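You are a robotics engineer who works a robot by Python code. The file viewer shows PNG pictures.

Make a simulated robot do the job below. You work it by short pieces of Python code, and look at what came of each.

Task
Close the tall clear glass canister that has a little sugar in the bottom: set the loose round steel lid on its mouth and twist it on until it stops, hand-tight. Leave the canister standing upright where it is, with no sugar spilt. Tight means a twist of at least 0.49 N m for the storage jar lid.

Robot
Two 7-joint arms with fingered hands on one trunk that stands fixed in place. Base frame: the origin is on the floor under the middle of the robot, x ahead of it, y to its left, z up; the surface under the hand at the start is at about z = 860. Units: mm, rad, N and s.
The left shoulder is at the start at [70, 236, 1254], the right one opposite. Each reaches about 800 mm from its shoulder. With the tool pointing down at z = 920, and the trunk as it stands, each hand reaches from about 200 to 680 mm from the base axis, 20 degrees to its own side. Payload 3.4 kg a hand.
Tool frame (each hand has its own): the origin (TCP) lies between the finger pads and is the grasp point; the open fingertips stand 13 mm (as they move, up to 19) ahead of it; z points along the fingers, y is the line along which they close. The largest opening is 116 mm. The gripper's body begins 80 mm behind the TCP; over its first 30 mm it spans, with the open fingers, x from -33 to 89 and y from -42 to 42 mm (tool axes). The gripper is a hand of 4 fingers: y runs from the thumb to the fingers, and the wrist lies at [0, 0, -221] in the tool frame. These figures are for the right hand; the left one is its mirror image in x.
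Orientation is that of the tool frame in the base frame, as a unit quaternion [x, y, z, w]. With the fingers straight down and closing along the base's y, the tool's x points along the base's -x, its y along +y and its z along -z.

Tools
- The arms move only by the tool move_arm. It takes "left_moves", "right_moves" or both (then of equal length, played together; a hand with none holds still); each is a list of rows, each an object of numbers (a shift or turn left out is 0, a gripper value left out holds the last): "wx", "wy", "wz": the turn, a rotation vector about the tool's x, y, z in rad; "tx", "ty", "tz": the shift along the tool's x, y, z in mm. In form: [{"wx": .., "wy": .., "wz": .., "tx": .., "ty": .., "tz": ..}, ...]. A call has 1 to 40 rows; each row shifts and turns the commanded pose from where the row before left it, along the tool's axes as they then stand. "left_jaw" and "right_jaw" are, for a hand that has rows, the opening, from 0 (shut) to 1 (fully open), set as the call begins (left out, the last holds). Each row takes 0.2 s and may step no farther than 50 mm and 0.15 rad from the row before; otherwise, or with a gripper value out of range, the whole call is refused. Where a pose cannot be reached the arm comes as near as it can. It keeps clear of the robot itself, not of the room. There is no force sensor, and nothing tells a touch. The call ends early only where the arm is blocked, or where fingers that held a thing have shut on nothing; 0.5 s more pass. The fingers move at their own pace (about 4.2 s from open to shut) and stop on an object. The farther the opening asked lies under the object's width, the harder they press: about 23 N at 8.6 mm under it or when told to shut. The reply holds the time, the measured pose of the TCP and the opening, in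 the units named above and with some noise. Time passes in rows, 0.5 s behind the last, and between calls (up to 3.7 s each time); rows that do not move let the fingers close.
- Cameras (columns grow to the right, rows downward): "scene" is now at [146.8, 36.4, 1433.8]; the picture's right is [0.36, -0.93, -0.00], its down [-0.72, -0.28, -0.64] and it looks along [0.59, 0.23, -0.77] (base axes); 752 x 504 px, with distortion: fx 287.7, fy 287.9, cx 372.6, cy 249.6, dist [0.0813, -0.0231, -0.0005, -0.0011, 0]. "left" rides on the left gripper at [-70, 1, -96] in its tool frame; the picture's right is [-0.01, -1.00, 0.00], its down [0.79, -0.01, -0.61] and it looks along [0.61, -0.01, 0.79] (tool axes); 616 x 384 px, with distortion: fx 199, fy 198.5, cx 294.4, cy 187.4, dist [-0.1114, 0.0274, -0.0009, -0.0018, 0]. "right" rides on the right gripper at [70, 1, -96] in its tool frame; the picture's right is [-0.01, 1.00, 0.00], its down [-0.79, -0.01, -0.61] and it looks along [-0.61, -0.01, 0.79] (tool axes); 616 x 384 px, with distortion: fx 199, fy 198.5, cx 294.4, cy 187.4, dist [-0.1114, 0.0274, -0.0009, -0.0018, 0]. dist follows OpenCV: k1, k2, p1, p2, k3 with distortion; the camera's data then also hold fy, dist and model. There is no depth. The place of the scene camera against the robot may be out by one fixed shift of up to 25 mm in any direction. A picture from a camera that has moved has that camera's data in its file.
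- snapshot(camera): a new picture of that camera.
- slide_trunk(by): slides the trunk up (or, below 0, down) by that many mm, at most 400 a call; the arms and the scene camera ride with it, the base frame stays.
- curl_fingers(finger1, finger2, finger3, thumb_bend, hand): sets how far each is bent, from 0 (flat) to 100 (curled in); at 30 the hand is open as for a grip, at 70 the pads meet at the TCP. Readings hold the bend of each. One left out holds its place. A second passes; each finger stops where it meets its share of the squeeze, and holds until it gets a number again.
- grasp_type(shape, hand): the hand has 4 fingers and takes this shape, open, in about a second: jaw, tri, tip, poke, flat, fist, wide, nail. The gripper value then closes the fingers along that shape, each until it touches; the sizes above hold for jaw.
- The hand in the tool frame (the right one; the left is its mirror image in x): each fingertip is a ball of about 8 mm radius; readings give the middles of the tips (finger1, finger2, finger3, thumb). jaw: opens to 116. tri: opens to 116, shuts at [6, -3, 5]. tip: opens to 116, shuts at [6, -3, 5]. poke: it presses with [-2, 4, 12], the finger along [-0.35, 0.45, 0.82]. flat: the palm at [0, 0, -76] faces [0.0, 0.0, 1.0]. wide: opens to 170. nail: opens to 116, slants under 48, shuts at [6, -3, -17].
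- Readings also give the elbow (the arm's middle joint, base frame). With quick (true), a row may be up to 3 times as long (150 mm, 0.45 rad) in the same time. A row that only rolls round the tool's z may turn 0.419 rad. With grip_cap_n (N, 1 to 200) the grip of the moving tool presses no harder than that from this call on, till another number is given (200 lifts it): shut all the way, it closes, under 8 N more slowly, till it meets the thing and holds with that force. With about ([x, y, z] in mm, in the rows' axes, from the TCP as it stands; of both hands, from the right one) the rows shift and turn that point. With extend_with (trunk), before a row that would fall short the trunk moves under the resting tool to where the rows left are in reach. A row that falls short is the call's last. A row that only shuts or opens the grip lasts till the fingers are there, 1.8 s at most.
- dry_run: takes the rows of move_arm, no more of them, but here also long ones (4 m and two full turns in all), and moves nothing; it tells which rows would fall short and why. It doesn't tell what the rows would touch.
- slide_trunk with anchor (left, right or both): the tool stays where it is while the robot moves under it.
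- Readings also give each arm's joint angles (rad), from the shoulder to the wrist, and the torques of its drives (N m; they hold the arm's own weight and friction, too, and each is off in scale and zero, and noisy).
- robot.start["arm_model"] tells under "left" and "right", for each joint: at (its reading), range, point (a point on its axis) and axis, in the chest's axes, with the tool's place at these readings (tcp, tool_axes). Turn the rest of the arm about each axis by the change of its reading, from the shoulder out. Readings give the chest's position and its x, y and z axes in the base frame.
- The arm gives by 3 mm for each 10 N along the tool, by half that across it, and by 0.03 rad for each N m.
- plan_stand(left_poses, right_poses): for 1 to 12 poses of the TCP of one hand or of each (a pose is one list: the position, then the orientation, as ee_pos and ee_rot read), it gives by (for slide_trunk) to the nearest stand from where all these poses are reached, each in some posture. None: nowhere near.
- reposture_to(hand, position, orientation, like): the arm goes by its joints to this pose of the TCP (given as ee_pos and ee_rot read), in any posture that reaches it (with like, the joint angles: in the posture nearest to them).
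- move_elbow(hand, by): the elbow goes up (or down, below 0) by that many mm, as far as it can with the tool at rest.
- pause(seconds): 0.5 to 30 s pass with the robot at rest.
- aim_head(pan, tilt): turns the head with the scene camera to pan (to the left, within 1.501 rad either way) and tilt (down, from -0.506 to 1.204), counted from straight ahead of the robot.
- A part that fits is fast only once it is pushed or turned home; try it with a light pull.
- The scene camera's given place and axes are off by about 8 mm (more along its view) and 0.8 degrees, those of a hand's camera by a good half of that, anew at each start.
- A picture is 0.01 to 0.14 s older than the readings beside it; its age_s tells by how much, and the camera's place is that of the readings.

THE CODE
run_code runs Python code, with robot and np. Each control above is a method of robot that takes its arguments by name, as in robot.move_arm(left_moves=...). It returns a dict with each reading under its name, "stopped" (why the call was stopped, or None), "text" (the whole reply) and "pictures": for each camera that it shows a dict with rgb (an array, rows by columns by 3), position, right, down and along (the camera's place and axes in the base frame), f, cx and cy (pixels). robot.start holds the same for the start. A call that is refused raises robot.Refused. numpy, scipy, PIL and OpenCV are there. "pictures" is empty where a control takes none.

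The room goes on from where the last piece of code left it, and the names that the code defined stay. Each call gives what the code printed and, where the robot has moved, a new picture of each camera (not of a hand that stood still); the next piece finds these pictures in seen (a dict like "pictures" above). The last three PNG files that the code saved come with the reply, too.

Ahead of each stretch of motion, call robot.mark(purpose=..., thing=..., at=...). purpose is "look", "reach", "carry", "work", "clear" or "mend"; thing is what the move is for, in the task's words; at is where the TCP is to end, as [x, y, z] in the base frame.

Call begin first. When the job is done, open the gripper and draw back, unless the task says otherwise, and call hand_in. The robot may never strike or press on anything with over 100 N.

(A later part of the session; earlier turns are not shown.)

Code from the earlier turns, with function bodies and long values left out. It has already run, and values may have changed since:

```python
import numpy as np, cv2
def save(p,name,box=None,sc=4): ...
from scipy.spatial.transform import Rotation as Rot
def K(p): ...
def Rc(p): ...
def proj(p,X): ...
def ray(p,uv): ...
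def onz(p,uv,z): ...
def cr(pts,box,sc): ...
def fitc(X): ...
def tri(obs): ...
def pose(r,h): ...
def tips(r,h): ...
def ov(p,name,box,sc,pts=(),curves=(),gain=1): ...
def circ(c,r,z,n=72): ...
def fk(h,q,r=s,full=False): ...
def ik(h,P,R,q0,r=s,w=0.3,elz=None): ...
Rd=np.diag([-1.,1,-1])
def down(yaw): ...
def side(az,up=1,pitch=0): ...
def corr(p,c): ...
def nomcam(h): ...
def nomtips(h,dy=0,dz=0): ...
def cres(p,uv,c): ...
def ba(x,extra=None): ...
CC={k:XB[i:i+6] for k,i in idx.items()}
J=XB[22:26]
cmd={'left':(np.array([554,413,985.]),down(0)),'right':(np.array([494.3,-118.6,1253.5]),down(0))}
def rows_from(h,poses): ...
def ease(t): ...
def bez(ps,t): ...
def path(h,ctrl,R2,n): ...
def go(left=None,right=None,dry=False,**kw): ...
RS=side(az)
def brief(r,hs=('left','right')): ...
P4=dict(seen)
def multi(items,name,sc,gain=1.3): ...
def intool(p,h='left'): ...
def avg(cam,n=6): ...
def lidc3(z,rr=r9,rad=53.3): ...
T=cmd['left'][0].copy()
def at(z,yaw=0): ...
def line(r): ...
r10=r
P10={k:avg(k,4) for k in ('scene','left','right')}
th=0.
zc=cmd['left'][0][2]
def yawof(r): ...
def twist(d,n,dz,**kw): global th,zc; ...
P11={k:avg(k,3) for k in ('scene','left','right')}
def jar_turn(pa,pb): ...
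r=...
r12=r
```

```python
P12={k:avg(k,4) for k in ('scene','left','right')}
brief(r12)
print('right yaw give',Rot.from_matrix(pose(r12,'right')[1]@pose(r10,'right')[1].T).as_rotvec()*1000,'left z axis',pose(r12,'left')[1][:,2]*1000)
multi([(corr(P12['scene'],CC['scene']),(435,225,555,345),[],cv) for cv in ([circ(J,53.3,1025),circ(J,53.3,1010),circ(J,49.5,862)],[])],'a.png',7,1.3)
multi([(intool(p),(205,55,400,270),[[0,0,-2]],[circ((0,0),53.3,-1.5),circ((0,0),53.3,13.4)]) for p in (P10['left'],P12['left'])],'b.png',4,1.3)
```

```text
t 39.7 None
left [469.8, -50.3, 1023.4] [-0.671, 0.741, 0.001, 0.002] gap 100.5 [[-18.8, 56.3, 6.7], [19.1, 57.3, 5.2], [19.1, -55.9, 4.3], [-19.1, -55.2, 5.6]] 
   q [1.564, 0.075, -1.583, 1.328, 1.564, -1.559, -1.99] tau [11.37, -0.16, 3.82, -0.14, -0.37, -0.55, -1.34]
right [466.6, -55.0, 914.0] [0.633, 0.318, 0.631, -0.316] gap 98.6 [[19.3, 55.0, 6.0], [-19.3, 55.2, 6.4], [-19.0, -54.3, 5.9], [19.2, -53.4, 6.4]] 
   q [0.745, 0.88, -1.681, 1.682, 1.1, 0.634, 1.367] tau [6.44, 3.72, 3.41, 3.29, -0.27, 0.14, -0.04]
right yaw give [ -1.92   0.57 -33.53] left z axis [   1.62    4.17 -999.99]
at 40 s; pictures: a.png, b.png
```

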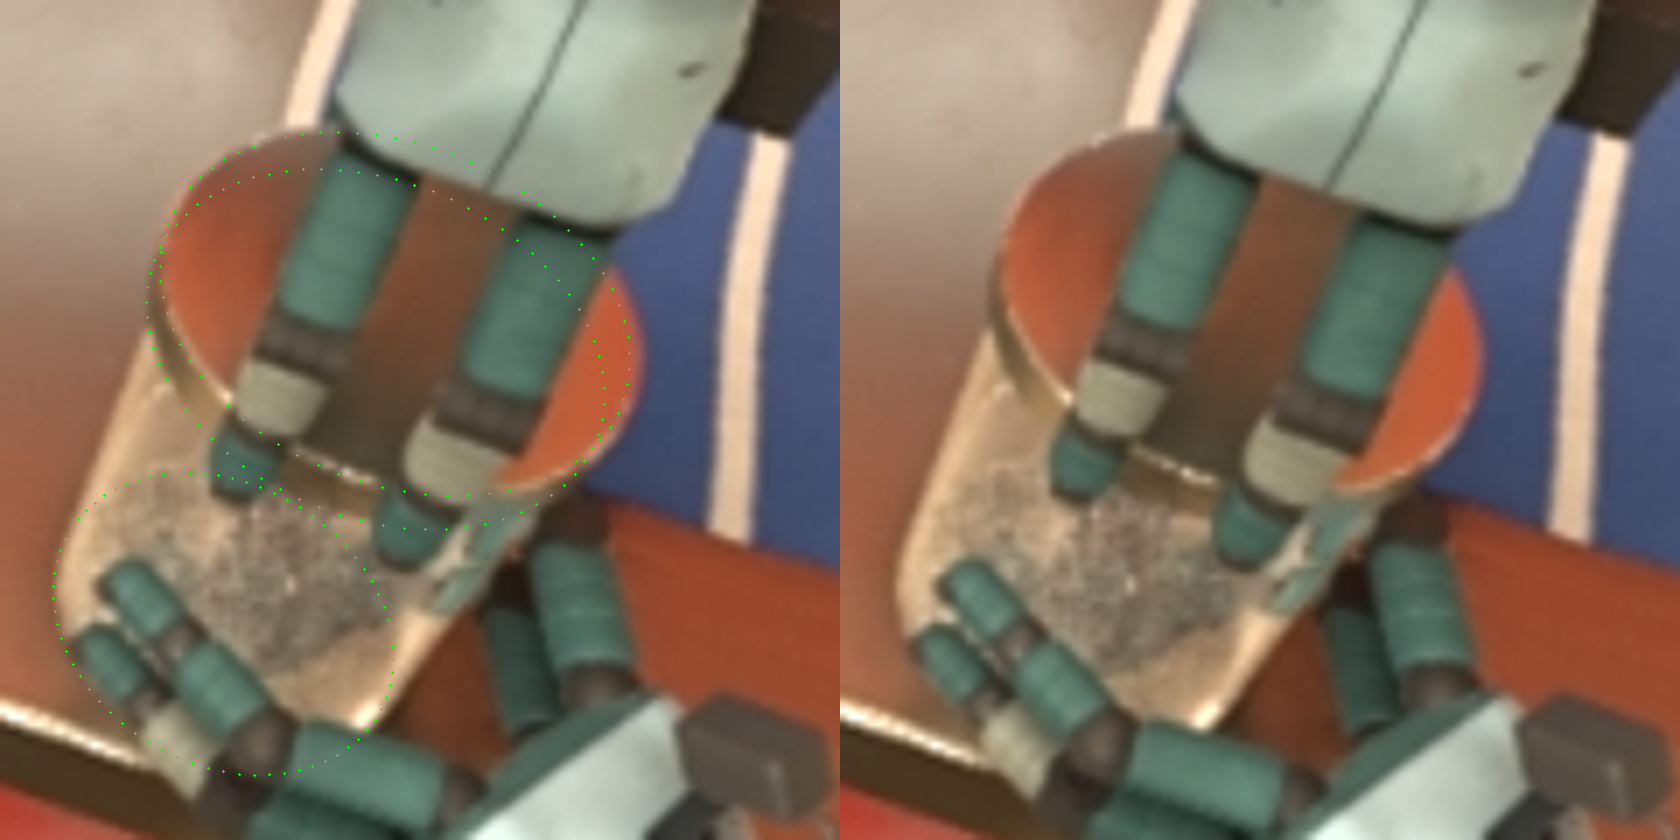

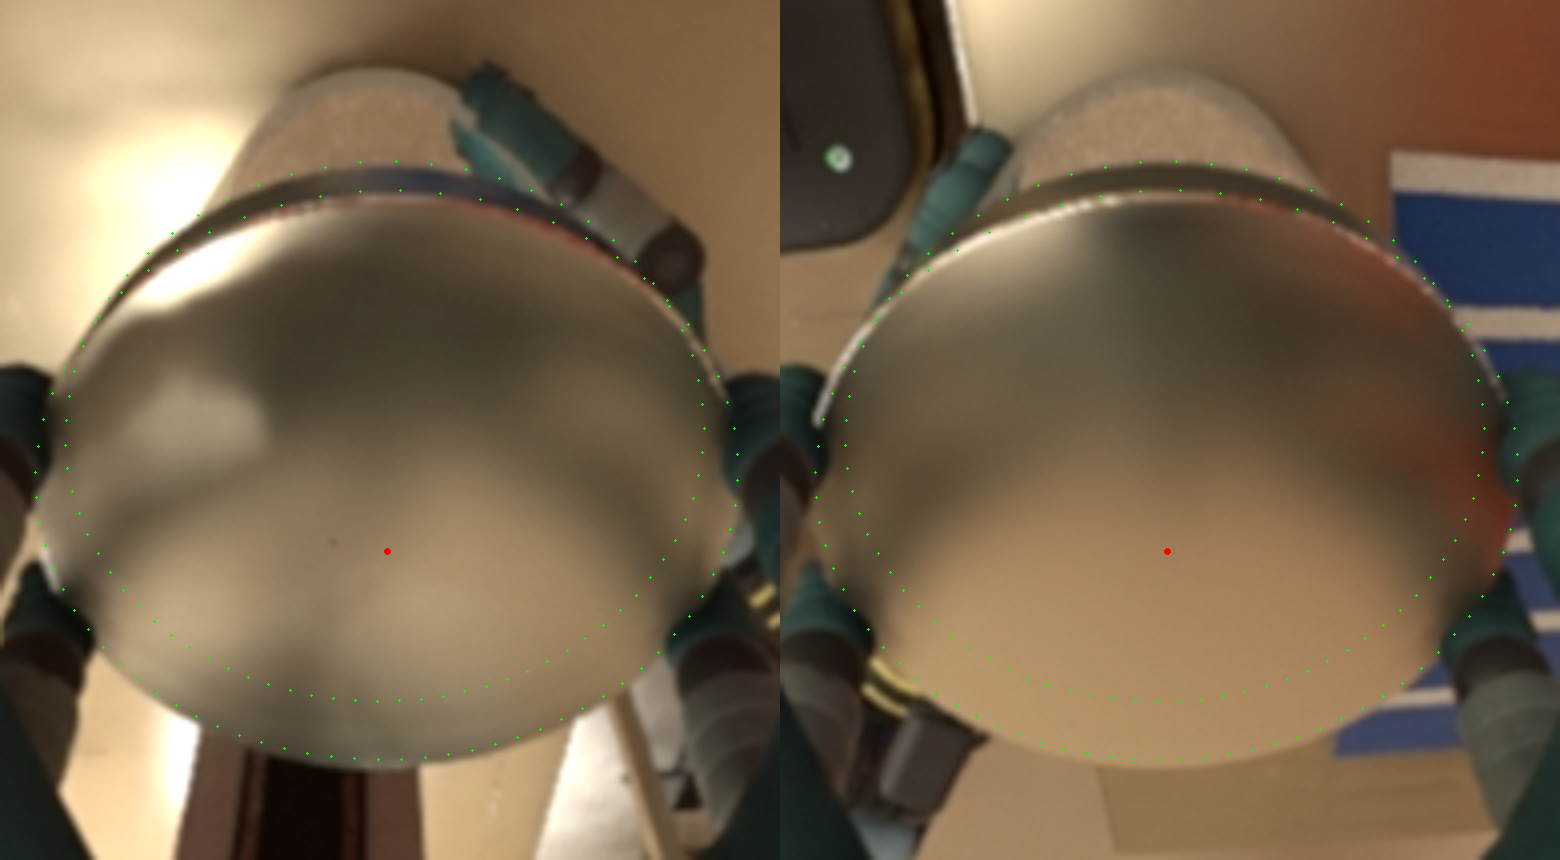

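```python
pL,RL=cmd['left']; pR,_=cmd['right']
robot.mark(purpose='clear',thing='round steel lid',at=[float(v) for v in pL+[0,0,100]])
r=robot.move_arm(left_moves=[{}],left_jaw=1); brief(r)
if r['left_finger_gap']>112:
    endR=pR-RS[:,2]*125+[0,0,10]
    robot.mark(purpose='clear',thing='glass canister',at=[float(v) for v in endR])
    r=go([(pL+[0,0,z],RL) for z in (6,16,28,42)],[cmd['right']]*4,right_jaw=1); brief(r)
    if r['right_finger_gap']>112 and not r['stopped']:
        r=go(path('left',[pL+[0,0,80],pL+[0,50,105]],RL,7),path('right',[endR],RS,7)); brief(r)
r13=r
```

```text
t 40.7 None
left [469.3, -52.0, 1022.1] [-0.657, 0.754, 0.001, 0.002] gap 116.0 [[-18.4, 66.4, 4.5], [18.8, 65.8, 5.3], [18.6, -65.4, 4.9], [-18.9, -65.7, 5.7]] 
   q [1.562, 0.077, -1.585, 1.332, 1.562, -1.557, -2.023] tau [13.32, 0.49, 5.51, -0.16, -0.08, -0.06, -0.1]
right [464.7, -54.8, 911.4] [0.628, 0.326, 0.628, -0.325] gap 98.6 [[19.3, 55.0, 6.0], [-19.3, 55.2, 6.4], [-19.0, -54.3, 5.9], [19.2, -53.4, 6.4]] 
   q [0.775, 0.881, -1.709, 1.67, 1.056, 0.642, 1.421] tau [7.49, 2.16, 3.07, 3.37, -0.12, 0.47, 0.07]
t 42.6 None
left [469.4, -52.2, 1063.6] [-0.657, 0.754, 0.001, 0.002] gap 115.6 [[-18.4, 66.4, 4.5], [19.4, 67.1, 4.7], [18.6, -65.4, 4.9], [-18.9, -65.7, 5.7]] 
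   q [1.62, 0.073, -1.524, 1.325, 1.602, -1.634, -2.025] tau [13.09, 0.15, 5.26, -0.75, -0.06, -0.05, -0.12]
right [464.5, -54.4, 911.4] [0.627, 0.327, 0.627, -0.327] gap 114.8 [[19.4, 67.0, 5.4], [-19.8, 66.4, 5.6], [-18.4, -65.7, 4.4], [18.4, -65.6, 3.9]] 
   q [0.777, 0.88, -1.712, 1.669, 1.052, 0.644, 1.426] tau [8.08, 1.86, 4.78, 3.96, 0.06, 0.7, -0.04]
t 44.7 None
left [471.7, -1.8, 1127.1] [-0.657, 0.754, 0.0, 0.001] gap 115.6 [[-18.4, 66.4, 4.5], [19.4, 67.1, 4.7], [18.6, -65.4, 4.9], [-18.9, -65.7, 5.7]] 
   q [1.707, 0.229, -1.449, 1.435, 1.679, -1.742, -2.056] tau [13.48, 1.21, 5.44, -1.53, -0.07, -0.13, -0.13]
right [393.1, -157.7, 922.2] [0.628, 0.327, 0.626, -0.327] gap 114.8 [[19.4, 67.0, 5.4], [-19.8, 66.4, 5.6], [-18.4, -65.7, 4.4], [18.4, -65.6, 3.9]] 
   q [0.735, 1.229, -1.808, 1.836, 0.862, 0.836, 1.536] tau [4.12, 4.8, 3.24, 3.18, -0.03, 0.8, 0.01]
at 45 s; pictures: scene, right, left
```

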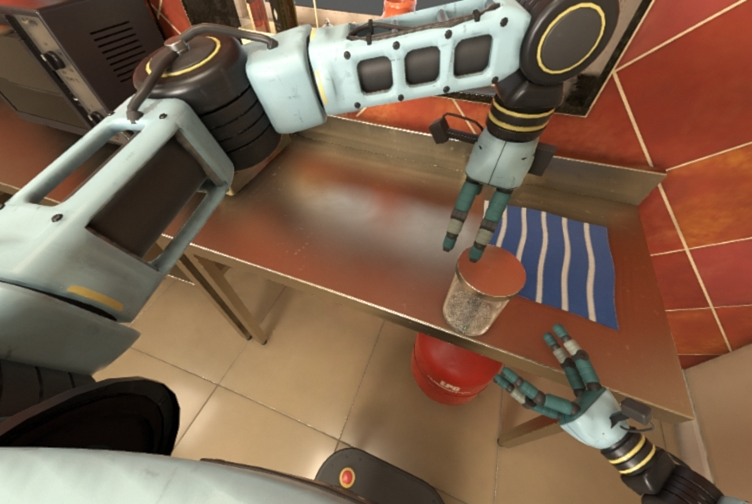

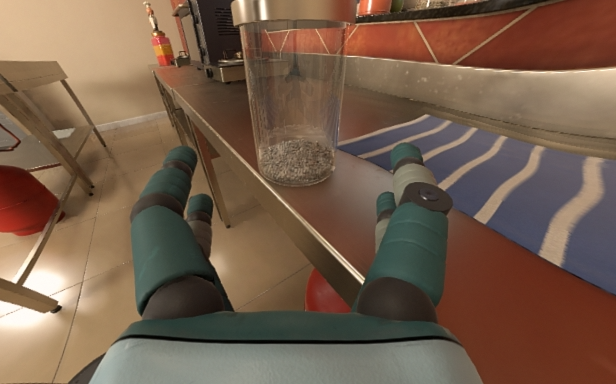

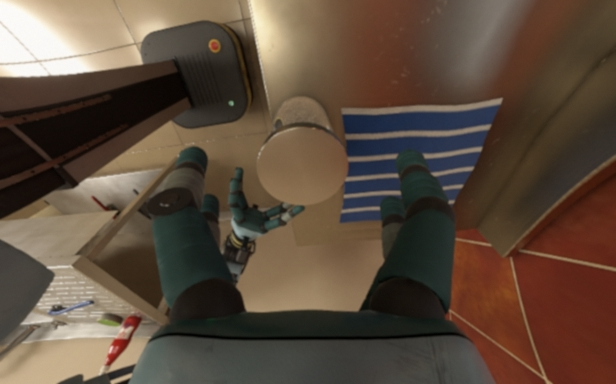

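```python
PF={k:avg(k,3) for k in ('scene','right')}
cv=[circ(J,53.3,1025),circ(J,53.3,1010),circ(J,49.5,862)]
ov(corr(PF['right'],CC['right']),'a.png',(205,0,385,200),5,[],cv,1.2)
ov(corr(PF['scene'],CC['scene']),'b.png',(425,225,545,345),7,[],cv,1.2)
```

```text
at 45 s; pictures: a.png, b.png
```

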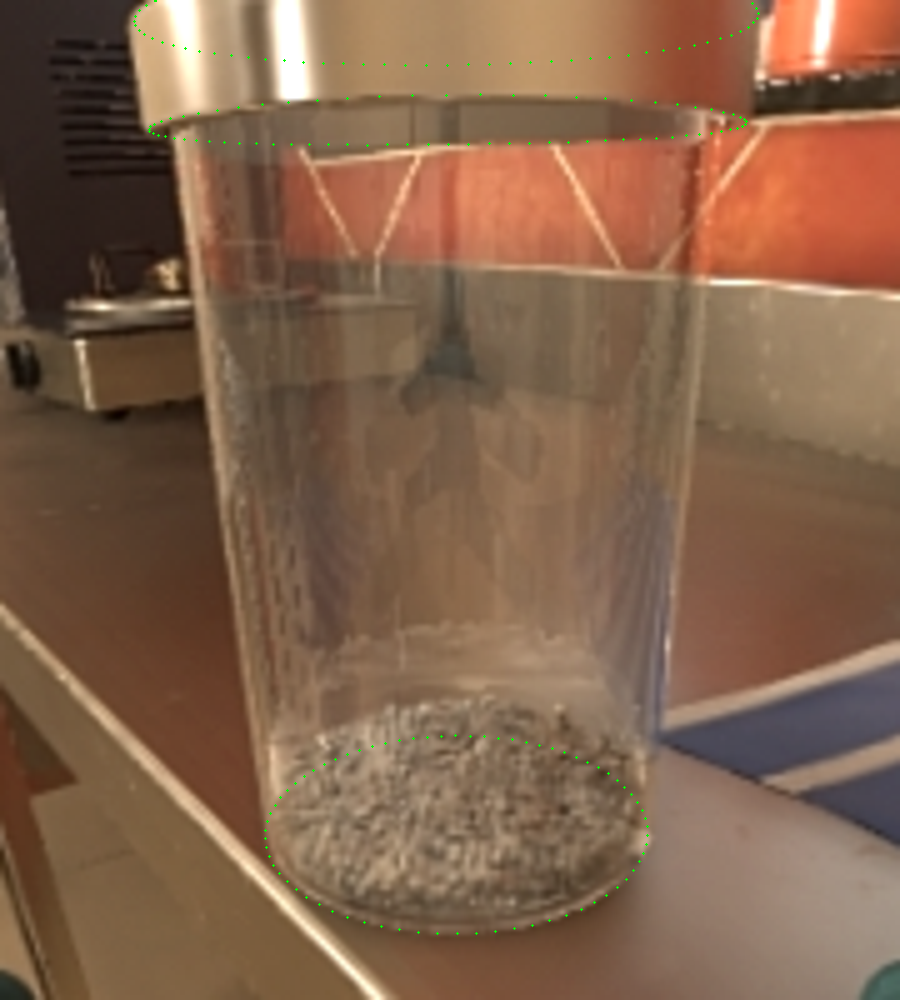

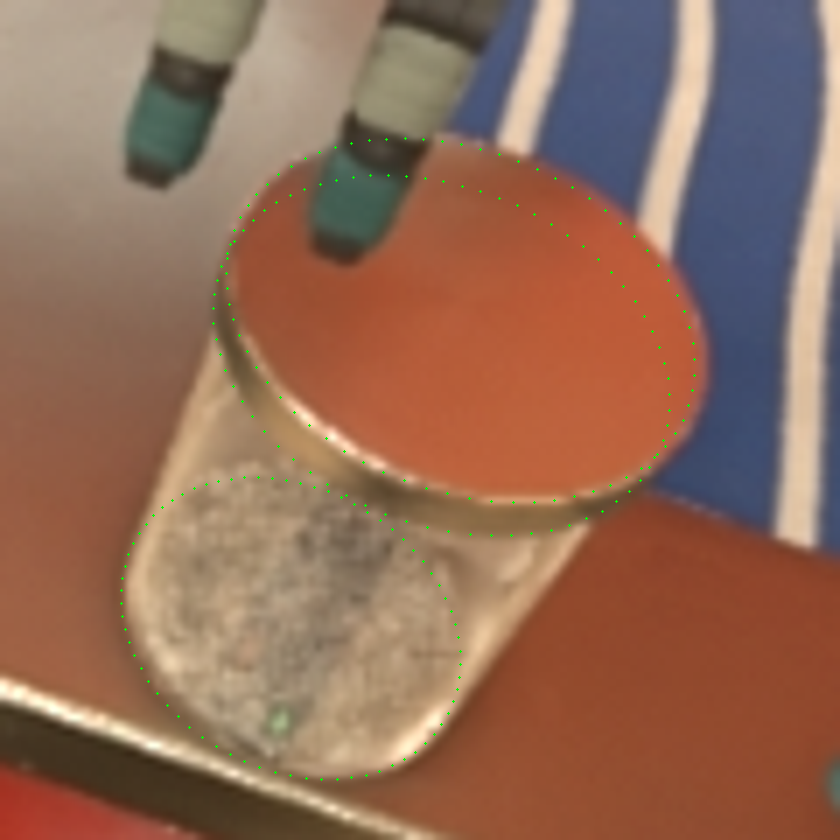

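Request:
hand_in()

```text
Handed in.
```

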